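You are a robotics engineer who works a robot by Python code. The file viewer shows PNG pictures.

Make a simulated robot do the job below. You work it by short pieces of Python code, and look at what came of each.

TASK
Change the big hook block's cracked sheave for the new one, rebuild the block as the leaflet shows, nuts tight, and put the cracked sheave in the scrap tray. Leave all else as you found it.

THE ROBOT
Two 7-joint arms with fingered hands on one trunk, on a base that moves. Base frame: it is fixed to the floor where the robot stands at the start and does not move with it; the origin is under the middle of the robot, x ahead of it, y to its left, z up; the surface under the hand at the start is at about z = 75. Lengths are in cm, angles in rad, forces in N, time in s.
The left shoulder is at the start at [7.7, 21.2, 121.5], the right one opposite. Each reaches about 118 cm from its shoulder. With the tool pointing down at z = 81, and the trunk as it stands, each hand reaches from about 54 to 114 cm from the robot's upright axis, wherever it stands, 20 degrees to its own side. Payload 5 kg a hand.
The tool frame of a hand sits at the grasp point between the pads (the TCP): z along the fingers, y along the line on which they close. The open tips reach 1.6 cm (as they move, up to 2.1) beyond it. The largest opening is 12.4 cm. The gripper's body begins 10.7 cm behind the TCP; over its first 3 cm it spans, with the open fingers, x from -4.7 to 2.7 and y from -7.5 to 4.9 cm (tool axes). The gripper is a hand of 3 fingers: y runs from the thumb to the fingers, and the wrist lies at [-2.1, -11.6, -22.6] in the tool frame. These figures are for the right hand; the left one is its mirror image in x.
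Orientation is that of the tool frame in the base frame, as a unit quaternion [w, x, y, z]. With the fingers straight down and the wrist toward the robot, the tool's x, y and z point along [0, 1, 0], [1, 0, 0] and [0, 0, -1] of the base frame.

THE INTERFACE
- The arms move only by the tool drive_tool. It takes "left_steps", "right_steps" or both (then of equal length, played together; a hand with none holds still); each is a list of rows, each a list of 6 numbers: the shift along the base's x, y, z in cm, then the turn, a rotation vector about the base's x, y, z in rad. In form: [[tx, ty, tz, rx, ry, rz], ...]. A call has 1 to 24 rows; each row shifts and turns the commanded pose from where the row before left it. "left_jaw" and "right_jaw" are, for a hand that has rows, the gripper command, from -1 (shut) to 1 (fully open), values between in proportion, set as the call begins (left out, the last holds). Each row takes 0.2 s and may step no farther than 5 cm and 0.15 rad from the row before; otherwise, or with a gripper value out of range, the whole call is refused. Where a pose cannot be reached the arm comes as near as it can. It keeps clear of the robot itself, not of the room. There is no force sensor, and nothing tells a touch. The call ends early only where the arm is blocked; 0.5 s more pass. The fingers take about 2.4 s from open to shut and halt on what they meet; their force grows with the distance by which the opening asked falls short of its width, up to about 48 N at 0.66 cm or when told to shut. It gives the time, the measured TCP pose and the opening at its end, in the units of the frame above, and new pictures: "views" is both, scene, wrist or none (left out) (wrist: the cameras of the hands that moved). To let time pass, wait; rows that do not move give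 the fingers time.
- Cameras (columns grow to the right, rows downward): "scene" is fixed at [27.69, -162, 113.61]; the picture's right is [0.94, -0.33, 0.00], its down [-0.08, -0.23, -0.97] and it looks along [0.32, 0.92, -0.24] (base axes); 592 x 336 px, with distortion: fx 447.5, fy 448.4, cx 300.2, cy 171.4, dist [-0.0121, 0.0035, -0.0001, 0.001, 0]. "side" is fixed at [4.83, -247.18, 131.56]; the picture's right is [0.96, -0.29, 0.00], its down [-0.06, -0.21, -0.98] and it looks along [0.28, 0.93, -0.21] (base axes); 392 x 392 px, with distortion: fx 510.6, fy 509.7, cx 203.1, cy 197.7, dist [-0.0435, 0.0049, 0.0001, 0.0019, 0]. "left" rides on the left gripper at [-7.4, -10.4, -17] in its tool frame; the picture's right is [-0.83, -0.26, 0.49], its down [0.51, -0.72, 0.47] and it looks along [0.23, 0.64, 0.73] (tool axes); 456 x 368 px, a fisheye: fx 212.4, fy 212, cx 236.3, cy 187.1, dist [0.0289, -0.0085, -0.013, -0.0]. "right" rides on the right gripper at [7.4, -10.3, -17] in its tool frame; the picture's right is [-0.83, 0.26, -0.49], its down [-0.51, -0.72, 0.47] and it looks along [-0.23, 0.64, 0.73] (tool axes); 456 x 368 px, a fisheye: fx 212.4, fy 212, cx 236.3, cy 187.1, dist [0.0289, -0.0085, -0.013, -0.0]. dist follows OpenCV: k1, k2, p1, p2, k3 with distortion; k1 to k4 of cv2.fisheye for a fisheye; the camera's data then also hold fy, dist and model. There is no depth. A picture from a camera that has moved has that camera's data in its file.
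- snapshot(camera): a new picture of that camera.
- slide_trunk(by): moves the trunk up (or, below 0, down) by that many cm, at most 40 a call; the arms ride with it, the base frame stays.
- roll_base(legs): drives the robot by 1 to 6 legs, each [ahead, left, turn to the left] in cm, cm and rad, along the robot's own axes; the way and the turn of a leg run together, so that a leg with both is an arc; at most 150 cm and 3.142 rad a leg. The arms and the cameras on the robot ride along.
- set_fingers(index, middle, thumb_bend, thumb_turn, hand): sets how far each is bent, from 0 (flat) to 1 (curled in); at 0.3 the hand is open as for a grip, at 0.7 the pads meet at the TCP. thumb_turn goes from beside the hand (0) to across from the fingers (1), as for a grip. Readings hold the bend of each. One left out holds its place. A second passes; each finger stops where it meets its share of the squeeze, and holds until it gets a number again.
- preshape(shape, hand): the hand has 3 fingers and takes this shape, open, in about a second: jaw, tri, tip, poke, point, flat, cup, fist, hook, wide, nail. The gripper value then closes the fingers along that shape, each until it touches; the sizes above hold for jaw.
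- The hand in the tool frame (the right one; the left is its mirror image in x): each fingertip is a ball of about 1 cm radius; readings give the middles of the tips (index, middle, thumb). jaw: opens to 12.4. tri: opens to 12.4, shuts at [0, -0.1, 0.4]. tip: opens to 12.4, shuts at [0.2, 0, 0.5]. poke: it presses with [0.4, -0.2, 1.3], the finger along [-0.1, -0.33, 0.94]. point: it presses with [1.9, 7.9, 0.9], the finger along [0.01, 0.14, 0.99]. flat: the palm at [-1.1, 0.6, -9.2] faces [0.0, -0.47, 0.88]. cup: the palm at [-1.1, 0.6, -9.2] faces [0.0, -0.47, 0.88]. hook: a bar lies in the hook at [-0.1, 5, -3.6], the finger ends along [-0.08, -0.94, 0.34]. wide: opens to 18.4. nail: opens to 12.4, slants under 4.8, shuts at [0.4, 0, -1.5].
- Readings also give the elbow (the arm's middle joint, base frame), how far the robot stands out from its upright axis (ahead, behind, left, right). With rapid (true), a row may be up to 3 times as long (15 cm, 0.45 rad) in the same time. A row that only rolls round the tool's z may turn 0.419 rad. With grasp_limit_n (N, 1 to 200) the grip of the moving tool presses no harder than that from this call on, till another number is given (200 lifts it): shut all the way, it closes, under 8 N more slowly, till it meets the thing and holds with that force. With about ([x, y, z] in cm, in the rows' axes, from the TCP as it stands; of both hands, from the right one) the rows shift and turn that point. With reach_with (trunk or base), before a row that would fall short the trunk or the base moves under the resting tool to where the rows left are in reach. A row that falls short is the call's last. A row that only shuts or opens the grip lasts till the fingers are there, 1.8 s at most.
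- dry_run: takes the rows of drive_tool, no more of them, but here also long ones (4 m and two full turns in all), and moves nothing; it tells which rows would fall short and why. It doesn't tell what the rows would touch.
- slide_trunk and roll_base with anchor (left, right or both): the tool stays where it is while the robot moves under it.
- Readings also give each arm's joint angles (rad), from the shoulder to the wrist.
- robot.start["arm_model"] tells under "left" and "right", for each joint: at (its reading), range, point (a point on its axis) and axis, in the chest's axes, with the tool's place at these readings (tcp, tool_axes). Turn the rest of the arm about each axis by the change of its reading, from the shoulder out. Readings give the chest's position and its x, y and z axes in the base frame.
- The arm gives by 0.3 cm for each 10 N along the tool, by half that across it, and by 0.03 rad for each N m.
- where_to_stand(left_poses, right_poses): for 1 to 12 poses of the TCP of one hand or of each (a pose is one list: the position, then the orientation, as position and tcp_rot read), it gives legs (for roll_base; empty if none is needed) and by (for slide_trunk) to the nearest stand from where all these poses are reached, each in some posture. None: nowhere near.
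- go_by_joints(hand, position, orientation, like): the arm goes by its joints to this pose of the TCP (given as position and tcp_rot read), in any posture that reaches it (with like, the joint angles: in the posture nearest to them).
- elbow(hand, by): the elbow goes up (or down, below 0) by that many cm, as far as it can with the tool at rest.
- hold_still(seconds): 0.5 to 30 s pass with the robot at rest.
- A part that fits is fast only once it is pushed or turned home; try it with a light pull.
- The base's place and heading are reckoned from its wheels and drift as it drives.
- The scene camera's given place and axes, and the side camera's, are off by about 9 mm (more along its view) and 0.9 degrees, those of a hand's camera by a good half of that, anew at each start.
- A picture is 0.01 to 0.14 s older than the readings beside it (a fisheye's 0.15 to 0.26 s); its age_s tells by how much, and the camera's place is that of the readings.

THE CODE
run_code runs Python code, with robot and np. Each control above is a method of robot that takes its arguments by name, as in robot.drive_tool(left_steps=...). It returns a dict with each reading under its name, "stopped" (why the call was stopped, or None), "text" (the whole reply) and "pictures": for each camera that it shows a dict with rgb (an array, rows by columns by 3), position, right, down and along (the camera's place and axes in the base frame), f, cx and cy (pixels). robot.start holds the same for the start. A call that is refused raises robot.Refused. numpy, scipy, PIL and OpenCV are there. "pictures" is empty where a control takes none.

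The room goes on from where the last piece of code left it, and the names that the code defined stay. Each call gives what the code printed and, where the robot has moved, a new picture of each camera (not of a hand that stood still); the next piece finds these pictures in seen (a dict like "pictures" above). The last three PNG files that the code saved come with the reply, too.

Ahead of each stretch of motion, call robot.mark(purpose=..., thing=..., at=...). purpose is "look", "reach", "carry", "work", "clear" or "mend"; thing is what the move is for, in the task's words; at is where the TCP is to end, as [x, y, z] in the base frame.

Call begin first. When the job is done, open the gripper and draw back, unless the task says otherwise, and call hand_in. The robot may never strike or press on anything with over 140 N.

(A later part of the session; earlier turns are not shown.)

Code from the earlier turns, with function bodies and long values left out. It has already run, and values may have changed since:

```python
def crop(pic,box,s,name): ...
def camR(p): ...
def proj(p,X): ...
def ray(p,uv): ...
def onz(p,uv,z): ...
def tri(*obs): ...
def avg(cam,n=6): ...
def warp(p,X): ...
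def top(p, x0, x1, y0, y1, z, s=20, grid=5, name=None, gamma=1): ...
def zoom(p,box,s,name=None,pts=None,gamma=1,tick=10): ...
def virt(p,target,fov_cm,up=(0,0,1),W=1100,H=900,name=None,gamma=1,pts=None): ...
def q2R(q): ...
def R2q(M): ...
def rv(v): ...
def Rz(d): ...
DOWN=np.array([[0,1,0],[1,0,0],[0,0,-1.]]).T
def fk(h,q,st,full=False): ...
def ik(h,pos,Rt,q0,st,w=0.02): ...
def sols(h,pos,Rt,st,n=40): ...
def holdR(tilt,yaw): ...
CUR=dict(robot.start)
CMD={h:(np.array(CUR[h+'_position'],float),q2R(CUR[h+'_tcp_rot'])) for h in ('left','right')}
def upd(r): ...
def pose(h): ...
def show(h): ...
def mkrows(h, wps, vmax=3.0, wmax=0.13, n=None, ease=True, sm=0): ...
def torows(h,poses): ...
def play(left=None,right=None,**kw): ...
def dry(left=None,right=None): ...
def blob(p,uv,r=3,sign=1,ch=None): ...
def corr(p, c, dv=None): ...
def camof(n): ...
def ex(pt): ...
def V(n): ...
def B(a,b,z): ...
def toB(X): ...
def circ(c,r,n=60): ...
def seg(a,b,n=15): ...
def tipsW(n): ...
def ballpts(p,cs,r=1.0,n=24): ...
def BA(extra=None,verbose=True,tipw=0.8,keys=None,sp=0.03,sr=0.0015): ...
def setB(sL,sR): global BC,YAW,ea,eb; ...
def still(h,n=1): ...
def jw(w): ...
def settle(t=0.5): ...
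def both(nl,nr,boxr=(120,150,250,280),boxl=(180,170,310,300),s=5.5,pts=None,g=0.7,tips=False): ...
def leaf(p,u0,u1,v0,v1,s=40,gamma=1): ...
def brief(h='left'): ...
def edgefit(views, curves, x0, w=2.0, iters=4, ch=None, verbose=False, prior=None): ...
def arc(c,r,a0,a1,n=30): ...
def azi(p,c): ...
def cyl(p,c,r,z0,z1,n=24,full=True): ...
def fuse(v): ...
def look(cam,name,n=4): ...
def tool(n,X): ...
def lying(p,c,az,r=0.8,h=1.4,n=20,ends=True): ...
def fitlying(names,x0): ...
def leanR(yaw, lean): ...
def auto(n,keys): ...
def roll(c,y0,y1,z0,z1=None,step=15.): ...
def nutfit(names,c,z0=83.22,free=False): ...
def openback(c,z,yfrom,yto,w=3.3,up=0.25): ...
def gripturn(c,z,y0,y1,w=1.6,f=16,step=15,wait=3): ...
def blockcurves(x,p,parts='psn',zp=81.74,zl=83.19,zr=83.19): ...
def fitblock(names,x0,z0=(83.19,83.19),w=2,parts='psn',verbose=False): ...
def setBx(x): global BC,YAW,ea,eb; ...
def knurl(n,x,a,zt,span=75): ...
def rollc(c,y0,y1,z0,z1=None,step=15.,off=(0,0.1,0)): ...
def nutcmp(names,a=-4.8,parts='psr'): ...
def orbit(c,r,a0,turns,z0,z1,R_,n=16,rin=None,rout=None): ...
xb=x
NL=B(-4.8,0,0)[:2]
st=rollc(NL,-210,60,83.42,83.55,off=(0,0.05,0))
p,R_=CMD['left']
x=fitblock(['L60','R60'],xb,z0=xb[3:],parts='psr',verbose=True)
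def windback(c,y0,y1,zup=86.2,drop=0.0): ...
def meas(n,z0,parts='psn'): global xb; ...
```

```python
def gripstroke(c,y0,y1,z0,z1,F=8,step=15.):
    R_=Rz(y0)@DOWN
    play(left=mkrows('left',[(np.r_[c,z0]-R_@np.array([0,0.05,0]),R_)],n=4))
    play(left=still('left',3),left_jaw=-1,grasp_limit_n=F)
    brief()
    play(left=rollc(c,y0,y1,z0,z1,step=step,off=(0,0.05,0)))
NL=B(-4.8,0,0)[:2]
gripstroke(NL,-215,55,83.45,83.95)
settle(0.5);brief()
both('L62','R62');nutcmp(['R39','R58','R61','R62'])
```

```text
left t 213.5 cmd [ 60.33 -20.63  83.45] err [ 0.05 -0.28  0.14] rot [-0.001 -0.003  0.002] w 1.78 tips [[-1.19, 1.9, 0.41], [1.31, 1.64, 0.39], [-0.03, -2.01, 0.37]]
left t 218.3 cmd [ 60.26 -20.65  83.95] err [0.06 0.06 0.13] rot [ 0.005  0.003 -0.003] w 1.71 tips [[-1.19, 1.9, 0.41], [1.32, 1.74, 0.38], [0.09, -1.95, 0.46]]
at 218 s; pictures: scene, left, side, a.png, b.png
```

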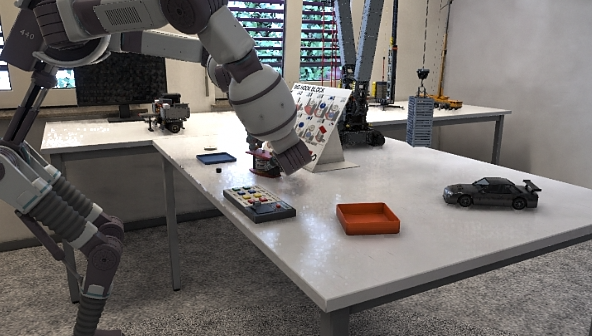

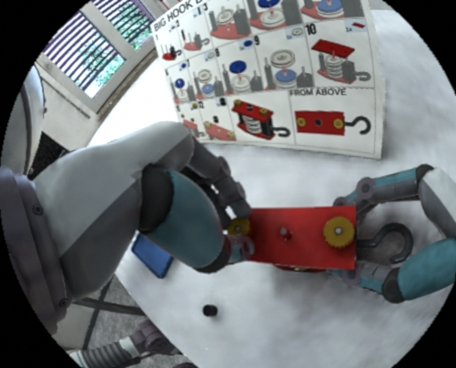

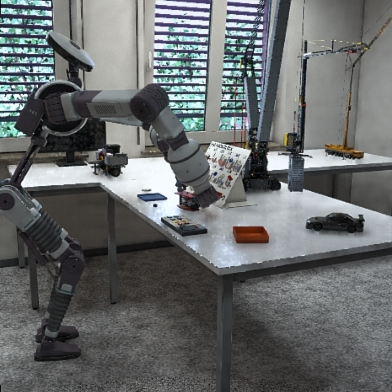

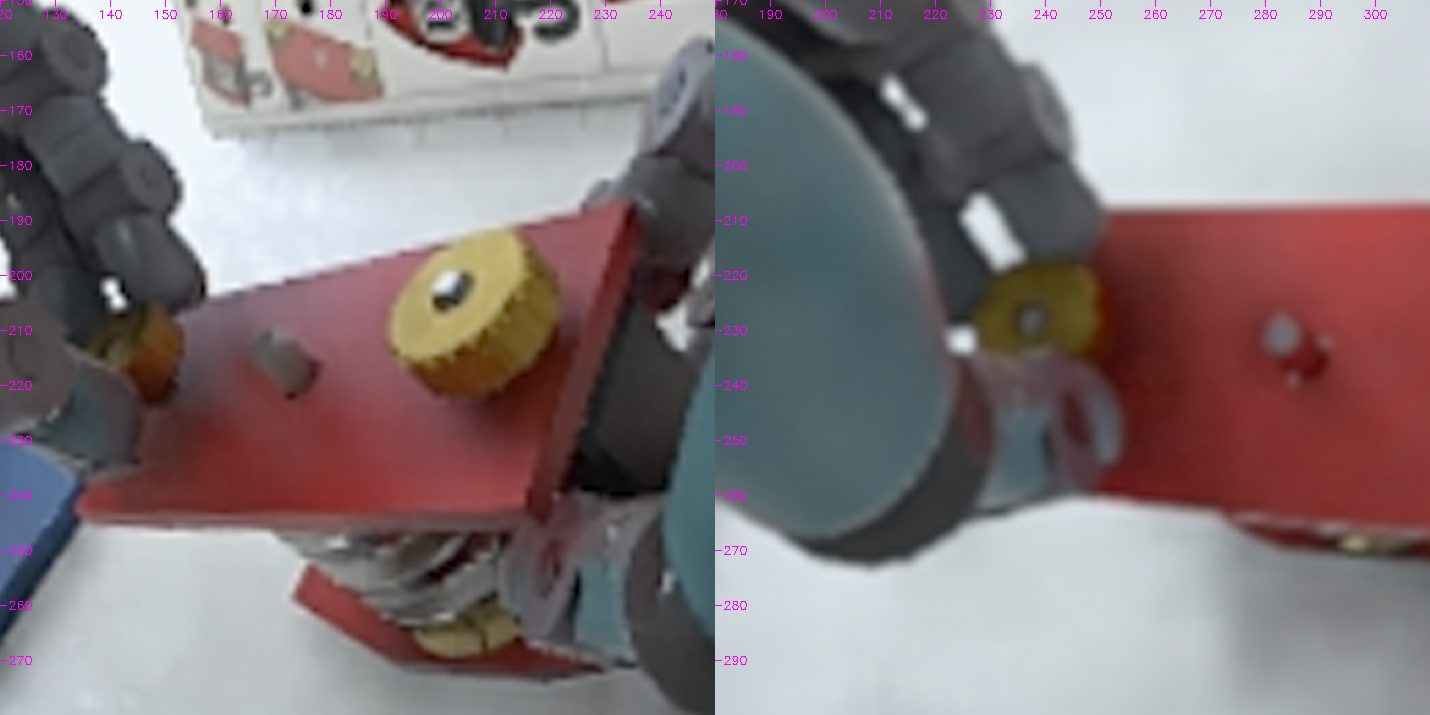

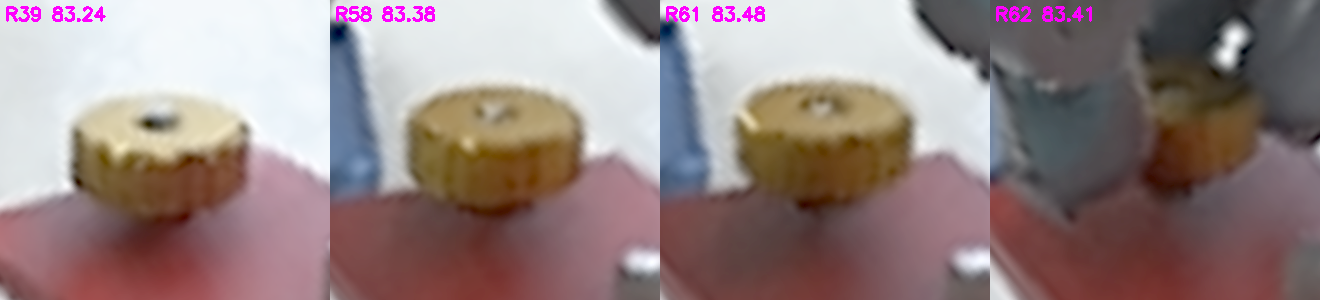

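```python
windback(NL,55,-215,drop=0.3)
settle(0.5);meas(63,(83.6,83.19))
both('L63','R63');nutcmp(['R39','R58','R61','R63']);brief()
```

```text
['L63', 'R63'] block [ 62.41 -24.86] yaw 25.29 nut tops [83.55 83.19]
L-R 0.36
left t 225.6 cmd [ 60.29 -20.61  86.2 ] err [ 0.15 -0.07  0.13] rot [-0.002 -0.001  0.   ] w 3.48 tips [[-1.25, 2.69, 0.4], [1.34, 2.69, 0.53], [0.03, -2.81, 0.36]]
at 226 s; pictures: scene, left, side, a.png, b.png
```

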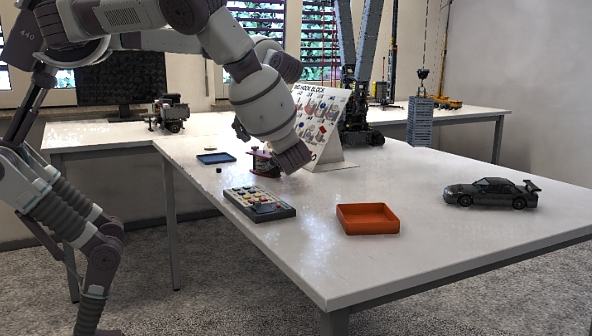

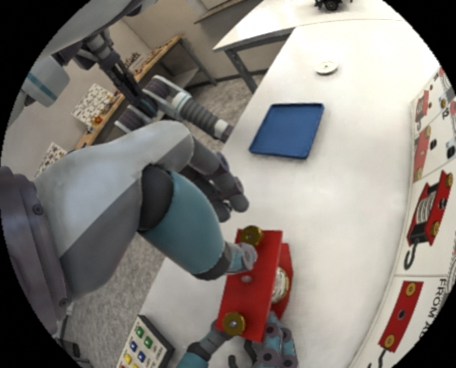

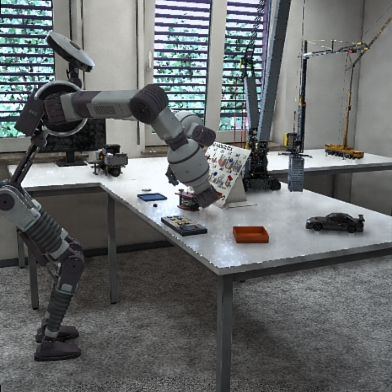

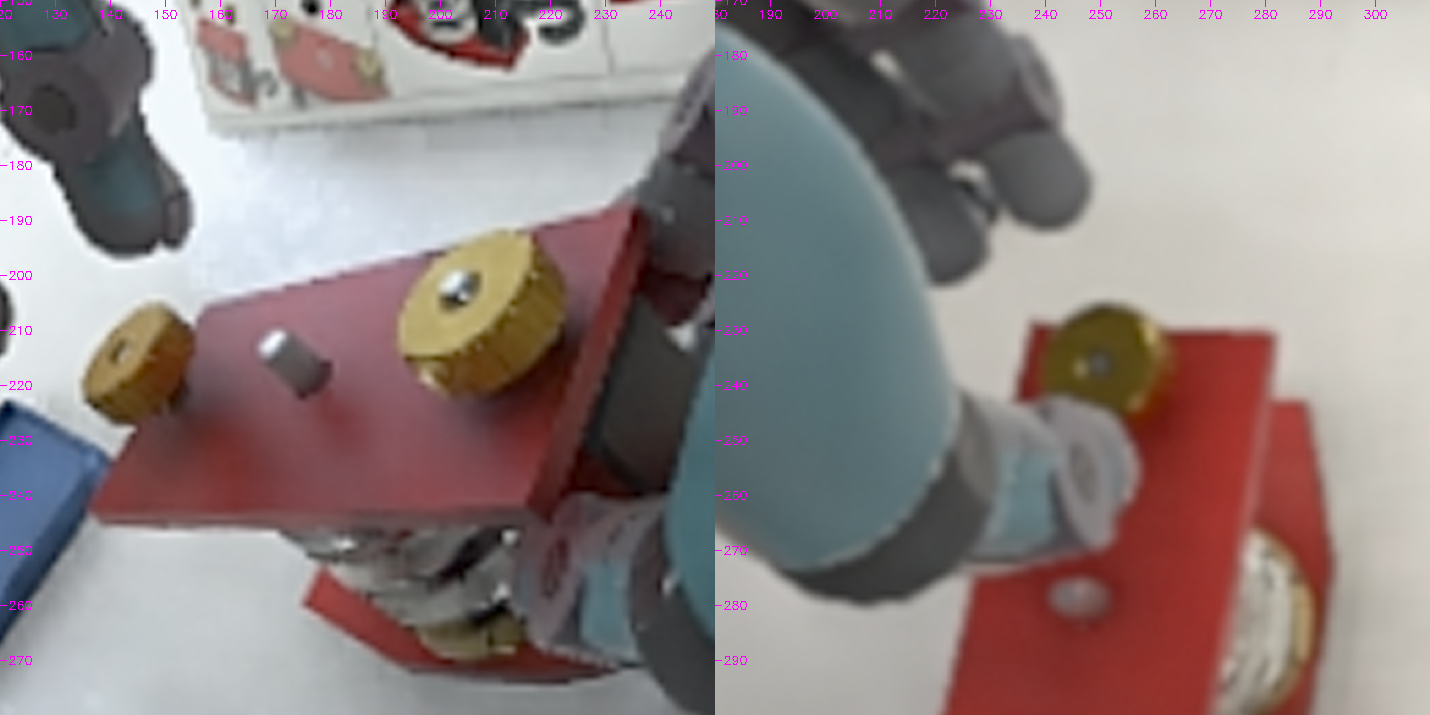

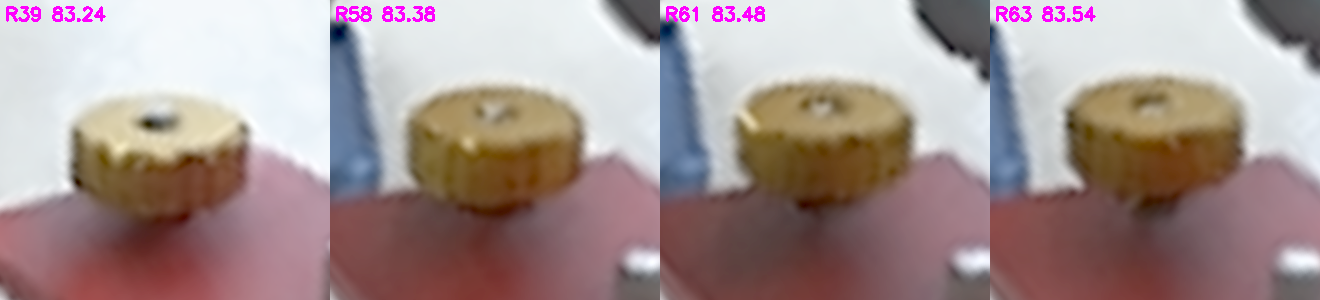

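```python
NL=B(-4.8,0,0)[:2]
gripstroke(NL,-215,55,83.5,83.85)
settle(0.5);brief()
both('L64','R64');nutcmp(['R39','R61','R63','R64'])
```

```text
left t 228.6 cmd [ 60.4  -20.55  83.5 ] err [-0.01 -0.11  0.1 ] rot [-0.002 -0.001  0.   ] w 1.63 tips [[-1.24, 1.77, 0.41], [1.22, 1.57, 0.39], [-0.03, -2.21, 0.42]]
left t 233.5 cmd [ 60.33 -20.56  83.85] err [ 0.11 -0.01  0.11] rot [ 0.003 -0.003  0.002] w 1.59 tips [[-1.24, 1.77, 0.41], [1.22, 1.6, 0.59], [-0.01, -1.98, 0.36]]
at 234 s; pictures: scene, left, side, a.png, b.png
```

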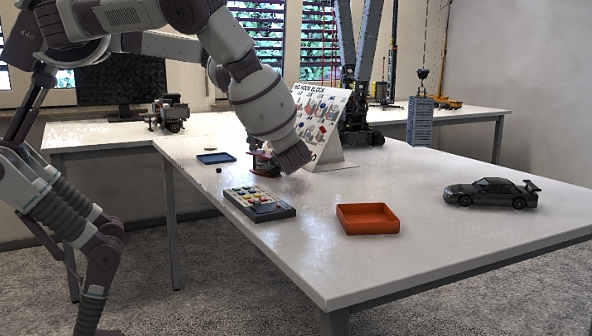

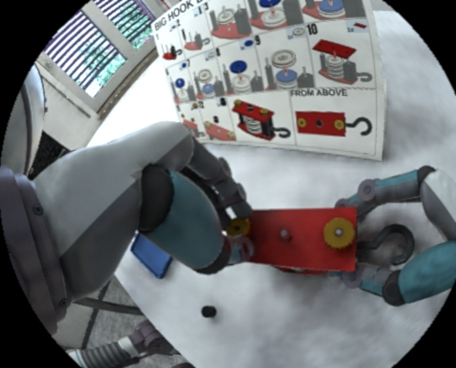

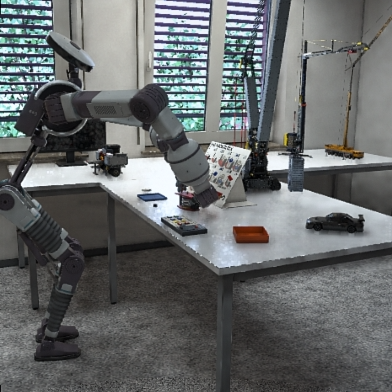

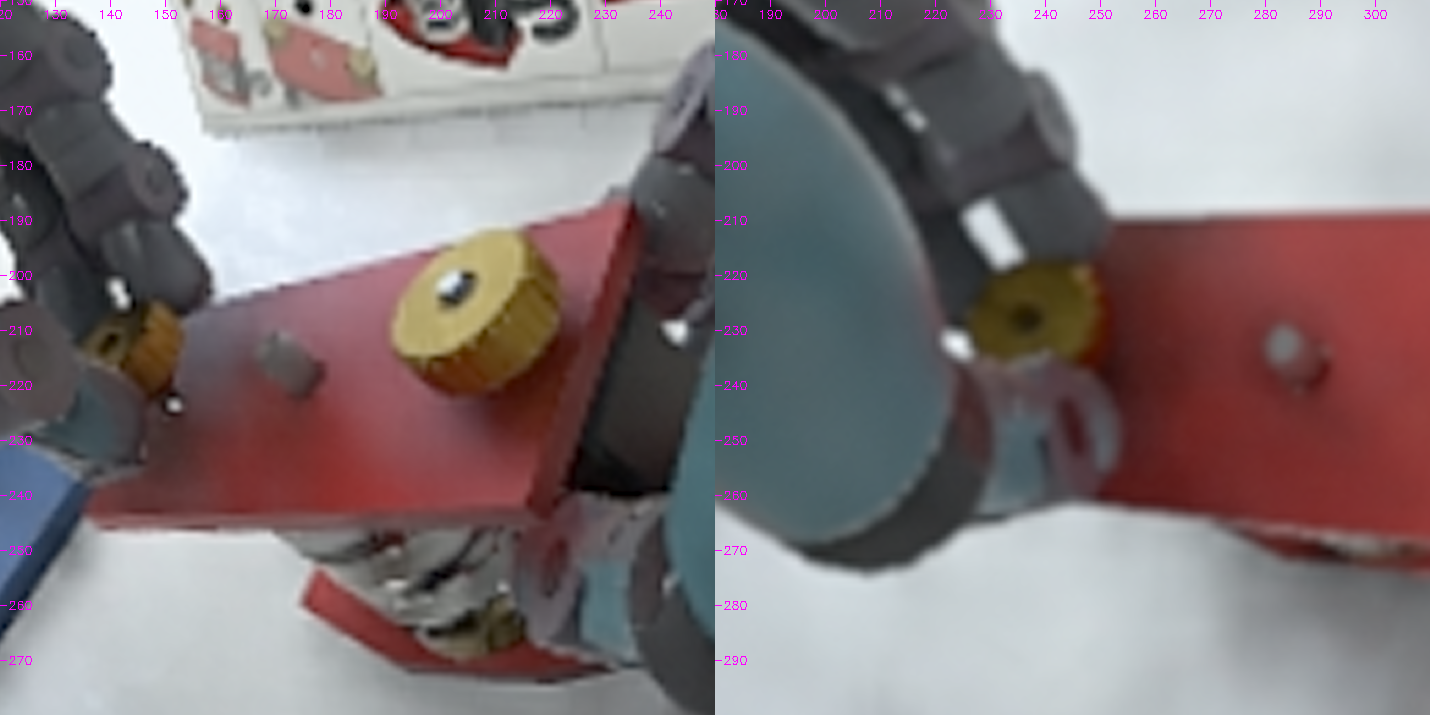

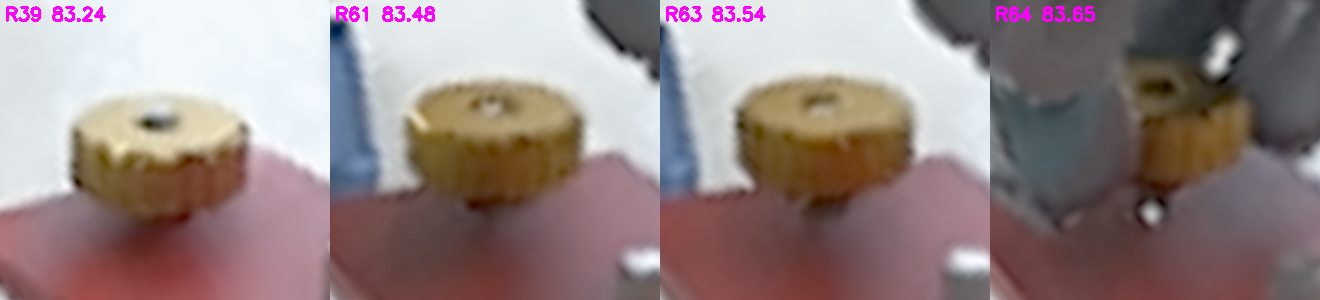

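```python
p,R_=CMD['left']
robot.mark(purpose='carry',thing='left nut',at=[50.4,2,77])
play(left=[(p+[0,0,0.3],R_),(p+[0,0,0.7],R_)])
settle(0.5);brief()
both('L65','R65');nutcmp(['R39','R63','R64','R65'])
```

```text
left t 234.8 cmd [ 60.33 -20.56  84.55] err [ 0.12 -0.06  0.06] rot [ 0.003 -0.003  0.002] w 1.59 tips [[-1.24, 1.77, 0.41], [1.22, 1.6, 0.59], [-0.01, -1.98, 0.36]]
at 235 s; pictures: scene, left, side, a.png, b.png
```

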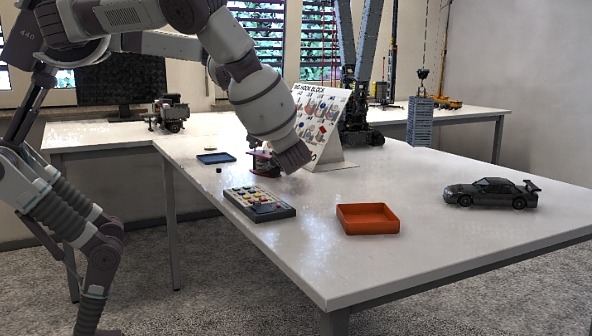

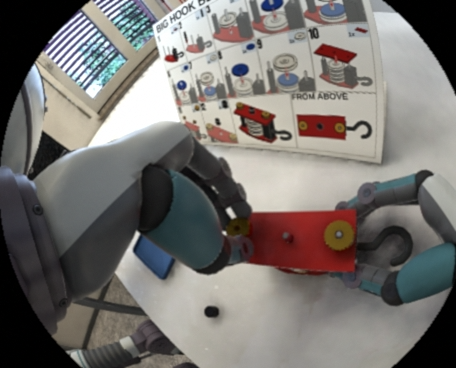

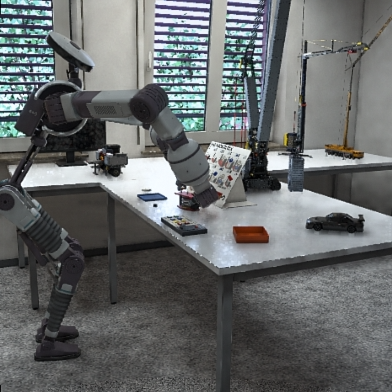

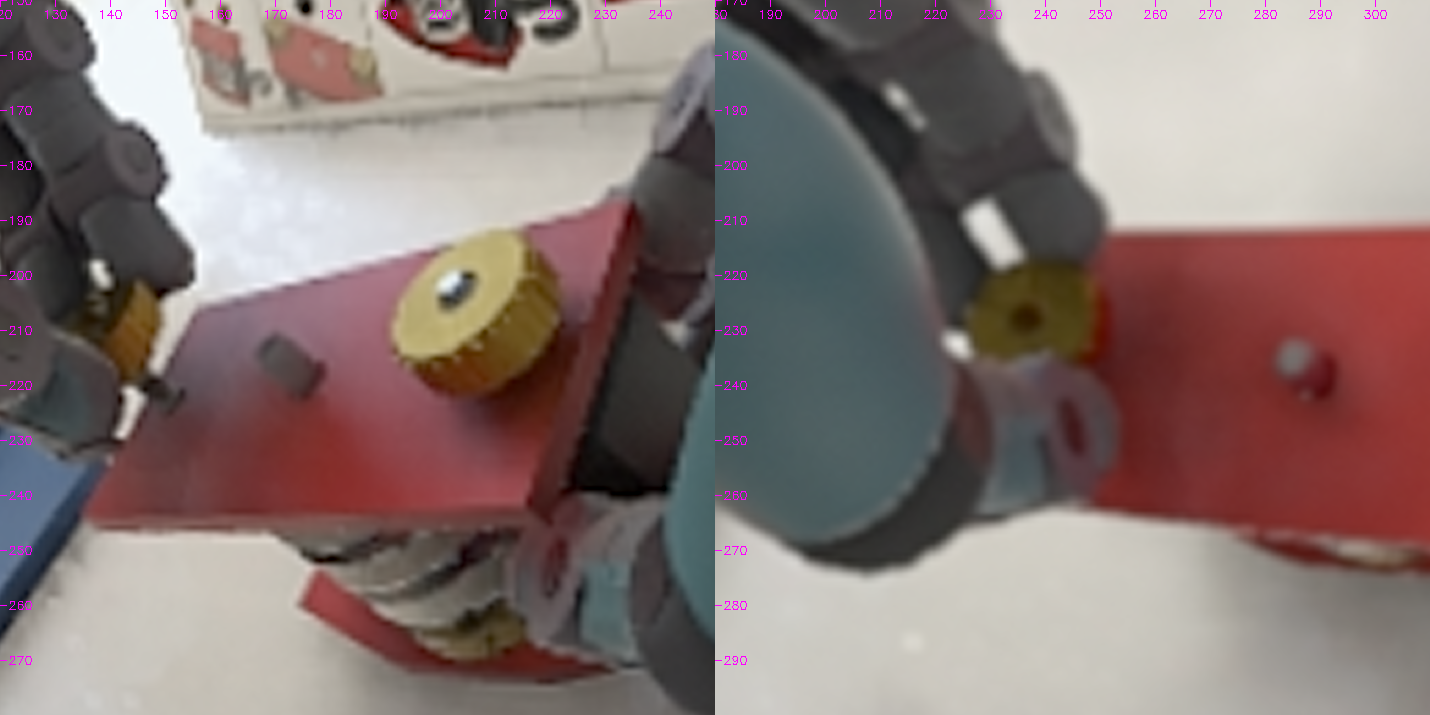

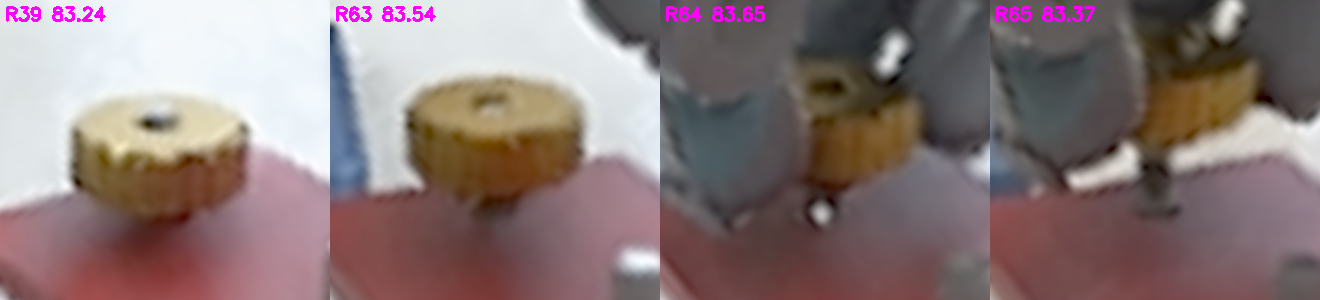

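```python
p,R_=CMD['left']
N1=np.array([56.5,-11.0])
robot.mark(purpose='carry',thing='left nut',at=[N1[0],N1[1],76.75])
path=mkrows('left',[(p+[0,0,1.7],R_)],n=3,ease=False)
play(left=path+[(p+[-0.3,0.8,2.3],R_),(p+[-1.2,3,2.2],R_),(p+[-2.5,6,0.8],R_),(np.r_[N1+[0.3,-0.9],82.5],R_),(np.r_[N1,79.8],R_),(np.r_[N1,78.2],R_),(np.r_[N1,77.6],R_)])
settle(0.5);brief()
both('L66','R66',boxr=(60,180,190,310))
print(nutfit(['L66','R66'],N1,z0=77.5,free=True))
```

```text
left t 237.8 cmd [ 56.5 -11.   77.6] err [ 0.31  0.05 -0.08] rot [0.004 0.001 0.002] w 1.76 tips [[-1.35, 1.79, 0.37], [1.31, 1.73, 0.49], [0.06, -1.94, 0.37]]
med res 0.39 n 75
[ 56.7834988  -10.91952024  77.38675375]
at 238 s; pictures: scene, left, side, a.png
```

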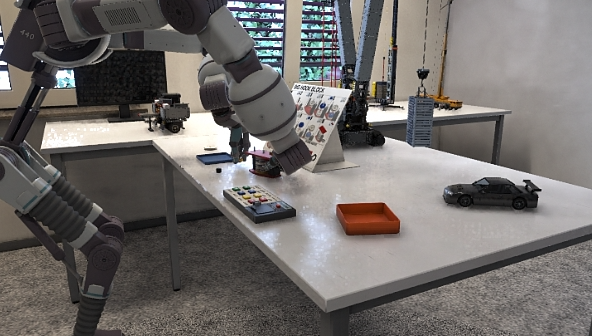

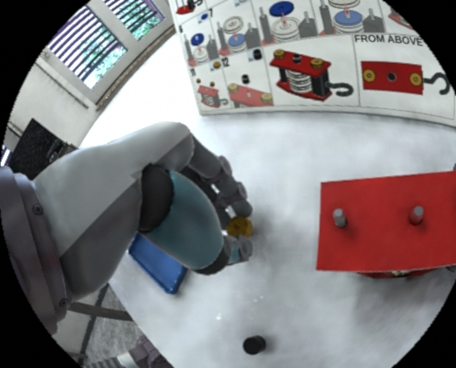

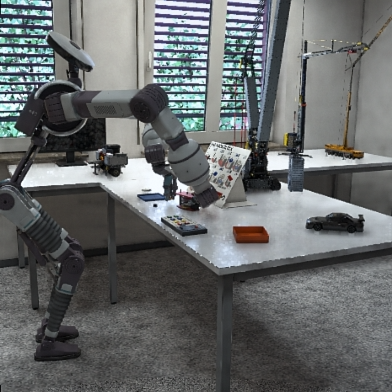

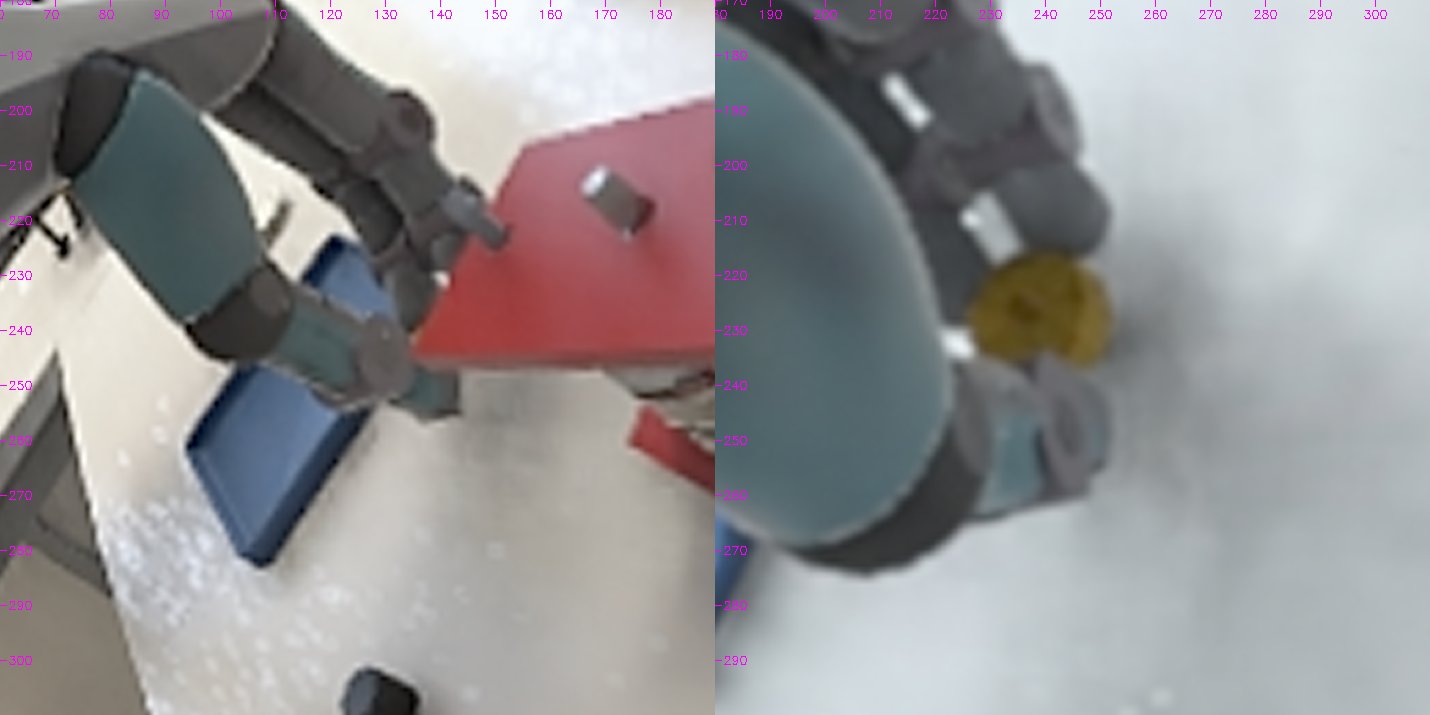

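```python
p,R_=CMD['left']
play(left=[(np.r_[N1,77.1],R_),(np.r_[N1,76.78],R_),(np.r_[N1,76.75],R_)])
brief()
NR=B(4.8,0,0)[:2];print(NR)
robot.mark(purpose='clear',thing='left nut',at=[N1[0],N1[1],82])
play(left=still('left',3)+[(np.r_[N1,77.5],R_),(np.r_[N1,79.2],R_)],left_jaw=jw(3.4))
settle(0.5)
look('left','L67');zoom(V('L67'),(180,170,310,300),5.5,'a.png',gamma=0.7)
print(edgefit([V('L67')],lambda q,p:cyl(p,q,1.28,75.13+0.52,75.13+1.44),[56.8,-10.95],verbose=True))
seq=mkrows('left',[(np.r_[N1,86],Rz(35)@DOWN),(np.r_[NR+[-1,3],88.5],Rz(-10)@DOWN),(np.r_[NR,87],Rz(-30)@DOWN)],vmax=3,wmax=0.14,sm=1)
seq2=roll(NR,-30,-215,87,step=21)
dry(left=seq);print(len(seq),len(seq2))
dry(left=[seq[-1]]+seq2+[(np.r_[NR,83.3],Rz(-215)@DOWN)]+roll(NR,-215,55,83.3,step=30))
```

```text
left t 238.8 cmd [ 56.5  -11.    76.75] err [ 0.19 -0.07 -0.09] rot [0.004 0.001 0.002] w 1.69 tips [[-1.35, 1.78, 0.42], [1.33, 1.62, 0.43], [-0.03, -1.88, 0.32]]
[ 64.46131122 -29.20274048]
med res 0.26 n 62
[ 56.95194203 -11.2691747 ]
every row is in reach
left fingertips at the last pose, as now bent (base frame): [[66.3, -31.6, 86.6], [67.4, -29.5, 86.6], [62.1, -27.8, 86.7]]
12 10
every row is in reach
left fingertips at the last pose, as now bent (base frame): [[67.1, -27.7, 82.9], [65.0, -26.4, 82.9], [62.9, -31.5, 83.0]]
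at 242 s; pictures: scene, left, side, a.png
```

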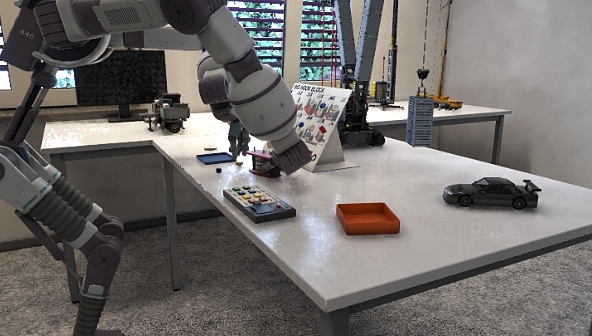

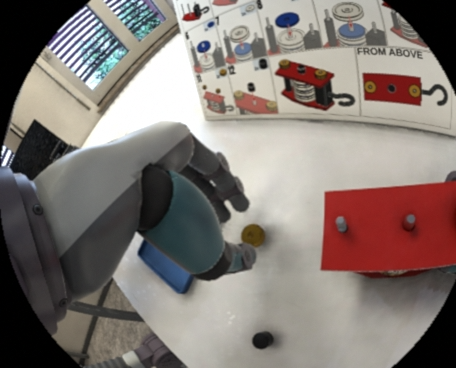

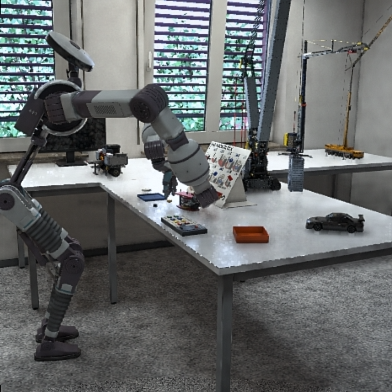

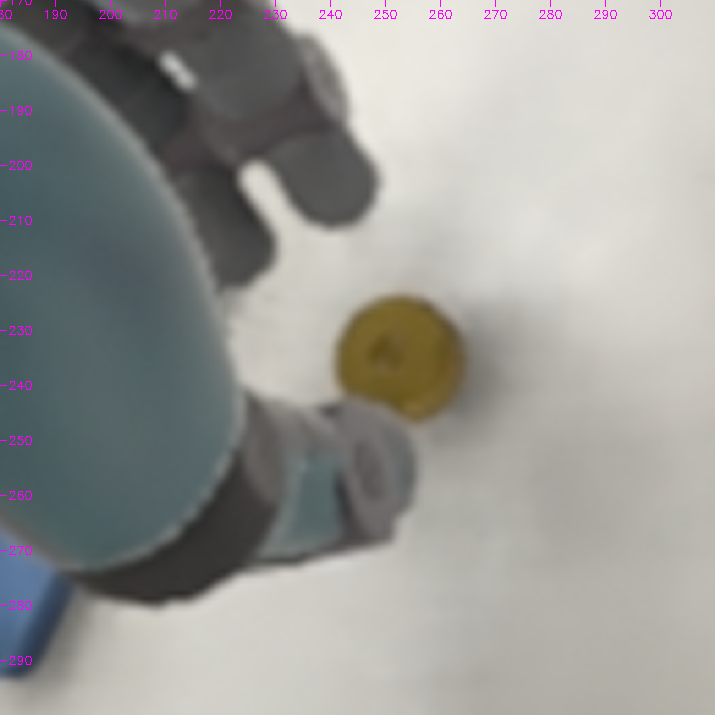

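```python
robot.mark(purpose='reach',thing='right nut',at=[NR[0],NR[1],83.35])
play(left=seq+seq2)
settle(0.5);brief()
meas(68,(83.2,83.19),parts='psr')
both('L68','R68',boxr=(130,130,270,270))
zoom(V('L68'),(230,90,360,220),6,'b.png',gamma=0.7)
```

```text
left t 247.6 cmd [ 64.46 -29.2   87.  ] err [-0.01  0.05  0.13] rot [-0.002  0.004 -0.002] w 3.32 tips [[-1.2, 2.77, 0.5], [1.26, 2.59, 0.58], [-0.07, -2.85, 0.39]]
['L68', 'R68'] block [ 62.48 -25.02] yaw 24.93 nut tops [83.2  83.21]
L-R -0.01
at 248 s; pictures: scene, left, side, a.png, b.png
```

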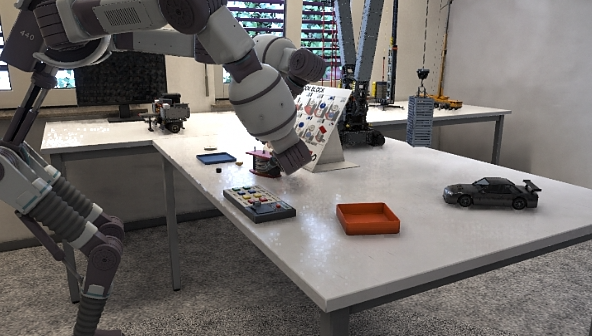

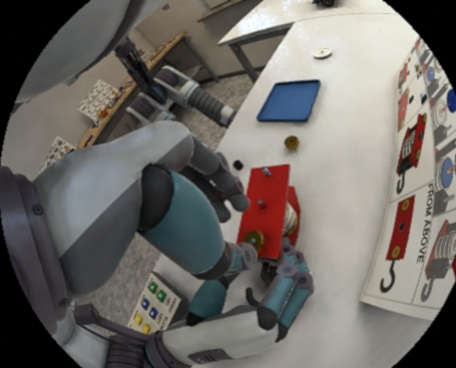

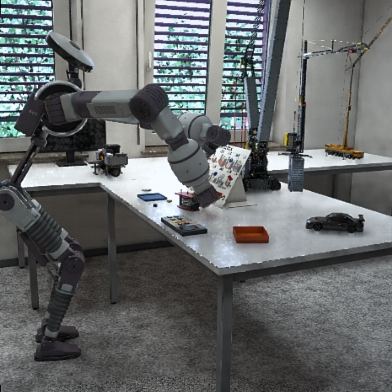

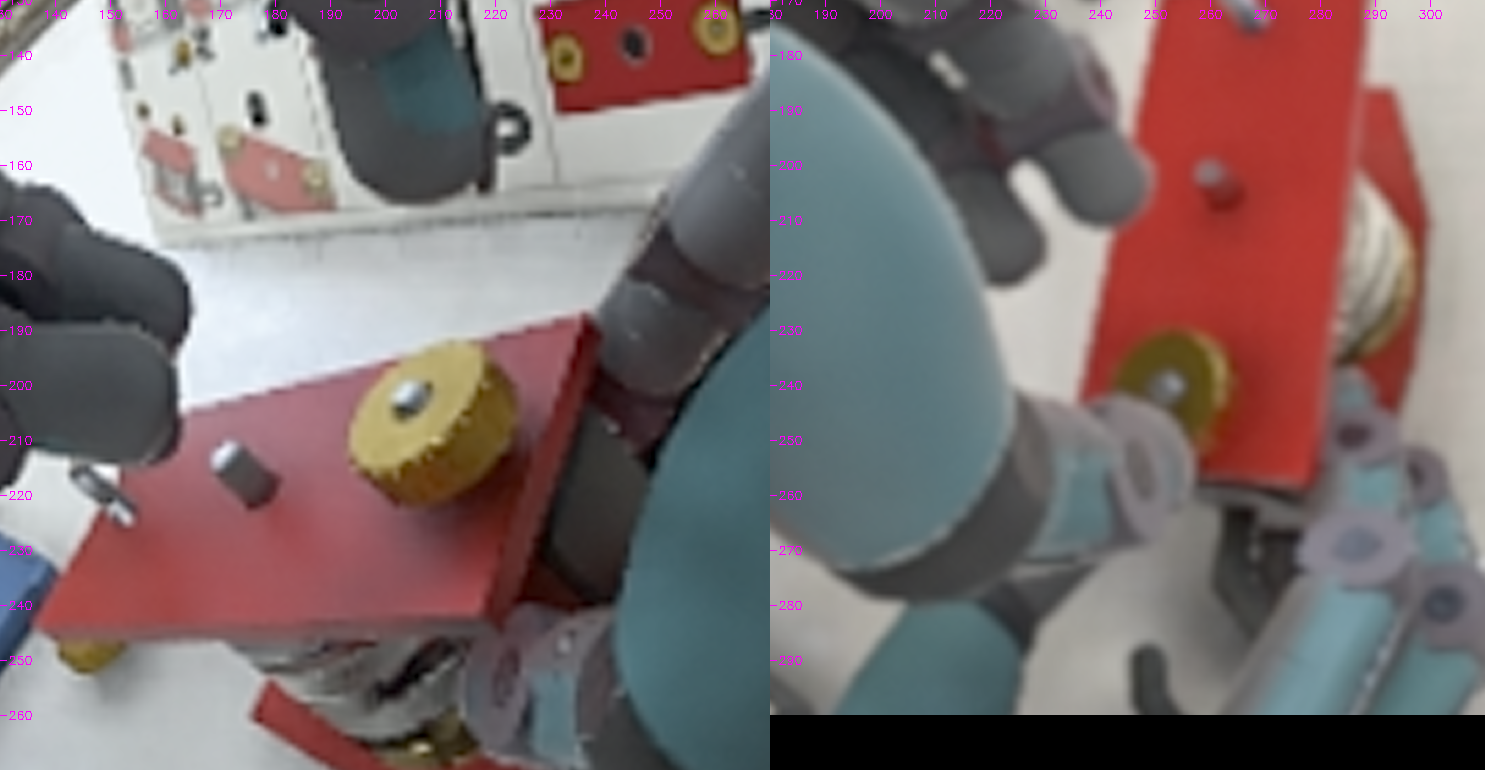

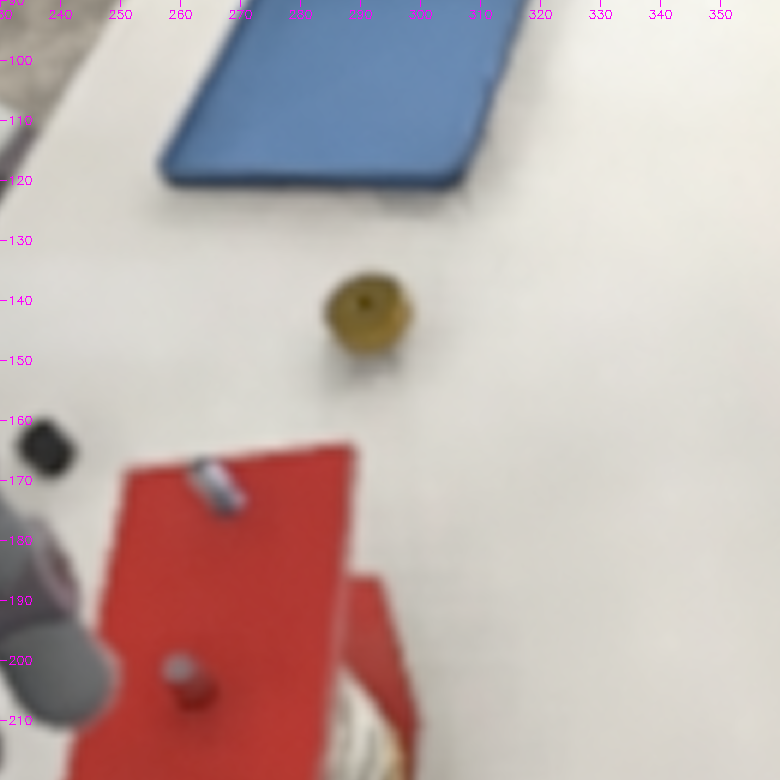

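```python
print(edgefit([V('L67'),V('L68')],lambda q,p:cyl(p,q,1.28,q[2]-0.92,q[2]),[56.9,-11.2,76.5],verbose=True,w=3))
NR=B(4.8,0,0)[:2];print(NR)
robot.mark(purpose='work',thing='right nut',at=[NR[0],NR[1],83.3])
R_=Rz(-215)@DOWN
play(left=mkrows('left',[(np.r_[NR,83.32]-R_@np.array([0,0.1,0]),R_)],n=5))
play(left=still('left',3),left_jaw=-1,grasp_limit_n=25)
brief()
play(left=rollc(NR,-215,-155,83.2,83.1,step=10))
settle(0.5);brief();brief('right')
both('L69','R69',boxr=(130,130,270,270))
x=fitblock(['L69','R69'],xb,z0=xb[3:],parts='ps')
```

```text
med res 0.17 n 133
[ 56.96852477 -11.07207286  76.283677  ]
[ 64.50694989 -29.37093207]
left t 250.5 cmd [ 64.59 -29.43  83.32] err [0.08 0.1  0.17] rot [ 0.001  0.003 -0.001] w 1.47 tips [[-1.26, 1.63, 0.46], [1.42, 1.43, 0.41], [-0.02, -1.94, 0.31]]
left t 252.8 cmd [ 64.6  -29.33  83.1 ] err [-0.2  -0.01  0.27] rot [ 0.002 -0.004  0.   ] w 1.4 tips [[-1.26, 1.54, 0.52], [1.27, 1.48, 0.41], [0.12, -1.9, 0.39]]
right t 252.8 cmd [ 64.46 -29.25  78.65] err [ 0.13  0.08 -0.07] rot [0.    0.004 0.001] w 2.0 tips [[0.9, 1.98, 0.43], [-1.5, 2.13, 0.48], [-0.17, -2.28, 0.3]]
['L69', 'R69'] block [ 62.35 -24.87] yaw 23.86 nut tops [83.2  83.21]
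at 253 s; pictures: scene, left, side, a.png
```

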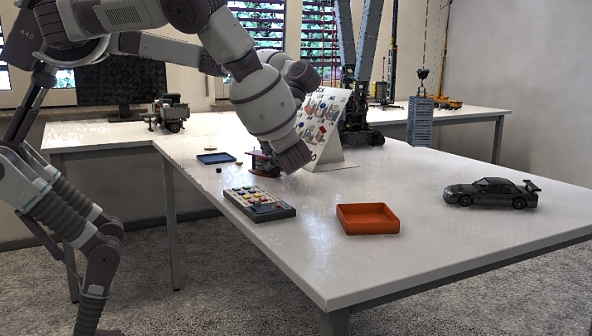

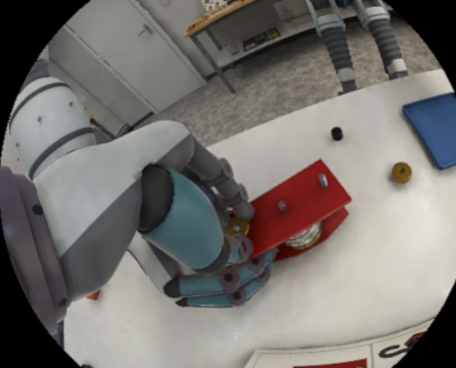

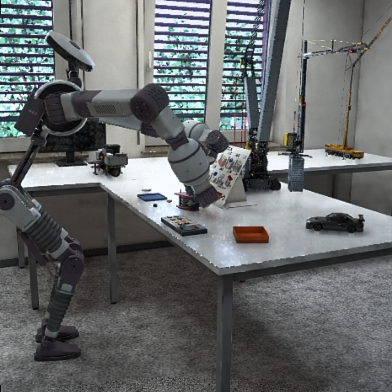

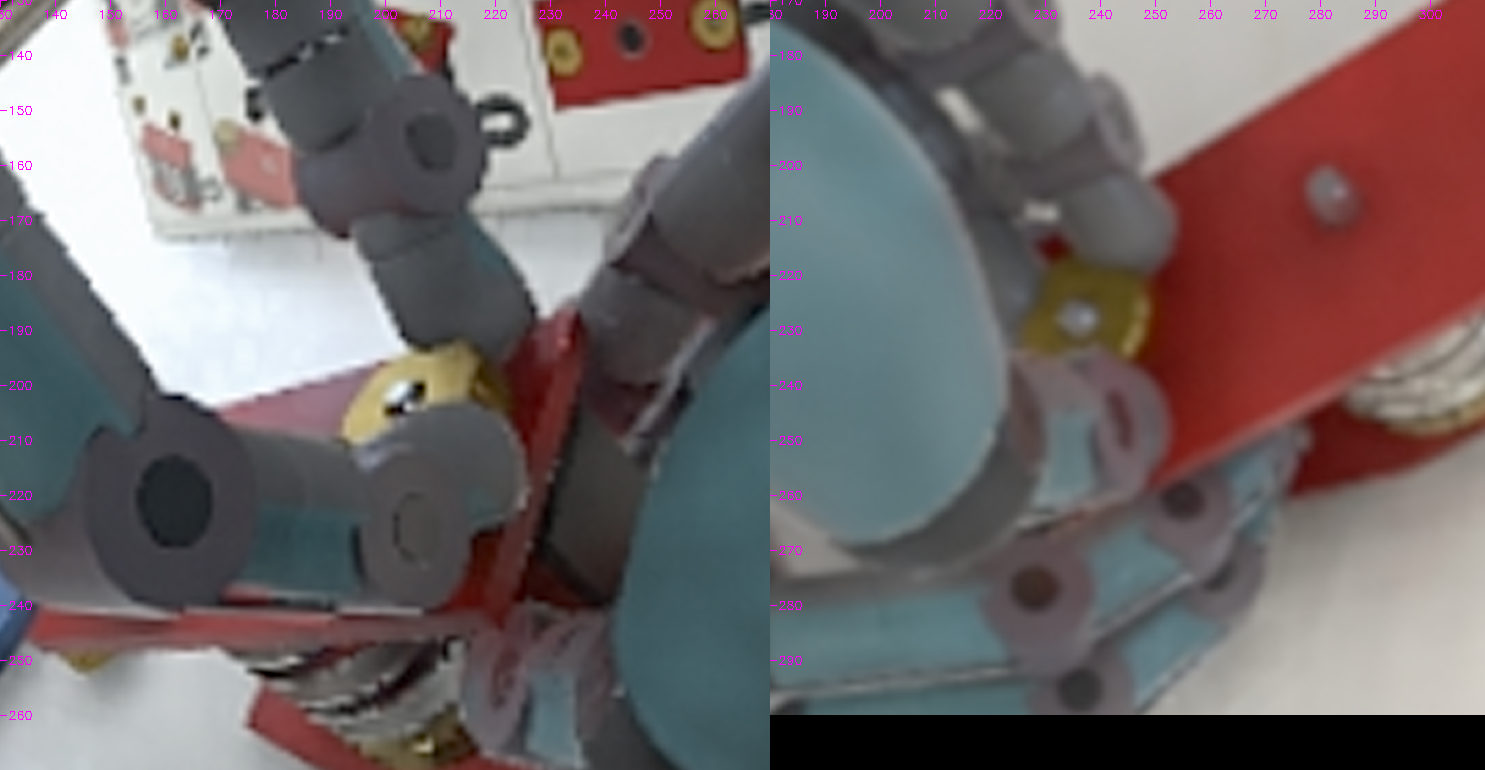

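```python
play(left=rollc(NR,-155,55,83.1,83.25,step=15))
brief()
windback(NR,55,-215,zup=86.5)
settle(0.5);meas(70,(83.2,83.26),parts='psr')
both('L70','R70',boxr=(130,130,270,270));nutcmp(['R39','R63','R68','R70'],a=4.8,parts='ps');brief()
```

```text
left t 256.2 cmd [ 64.45 -29.45  83.25] err [ 0.13 -0.04  0.21] rot [-0.001 -0.004  0.002] w 1.38 tips [[-1.28, 1.6, 0.45], [1.27, 1.48, 0.41], [0.12, -1.9, 0.39]]
['L70', 'R70'] block [ 62.49 -24.84] yaw 25.30 nut tops [83.2  83.26]
L-R -0.06
left t 262.7 cmd [ 64.51 -29.37  86.5 ] err [0.04 0.   0.12] rot [-0.     0.004  0.005] w 3.37 tips [[-1.19, 2.67, 0.49], [1.25, 2.57, 0.55], [0.06, -2.77, 0.38]]
at 263 s; pictures: scene, left, side, a.png, b.png
```

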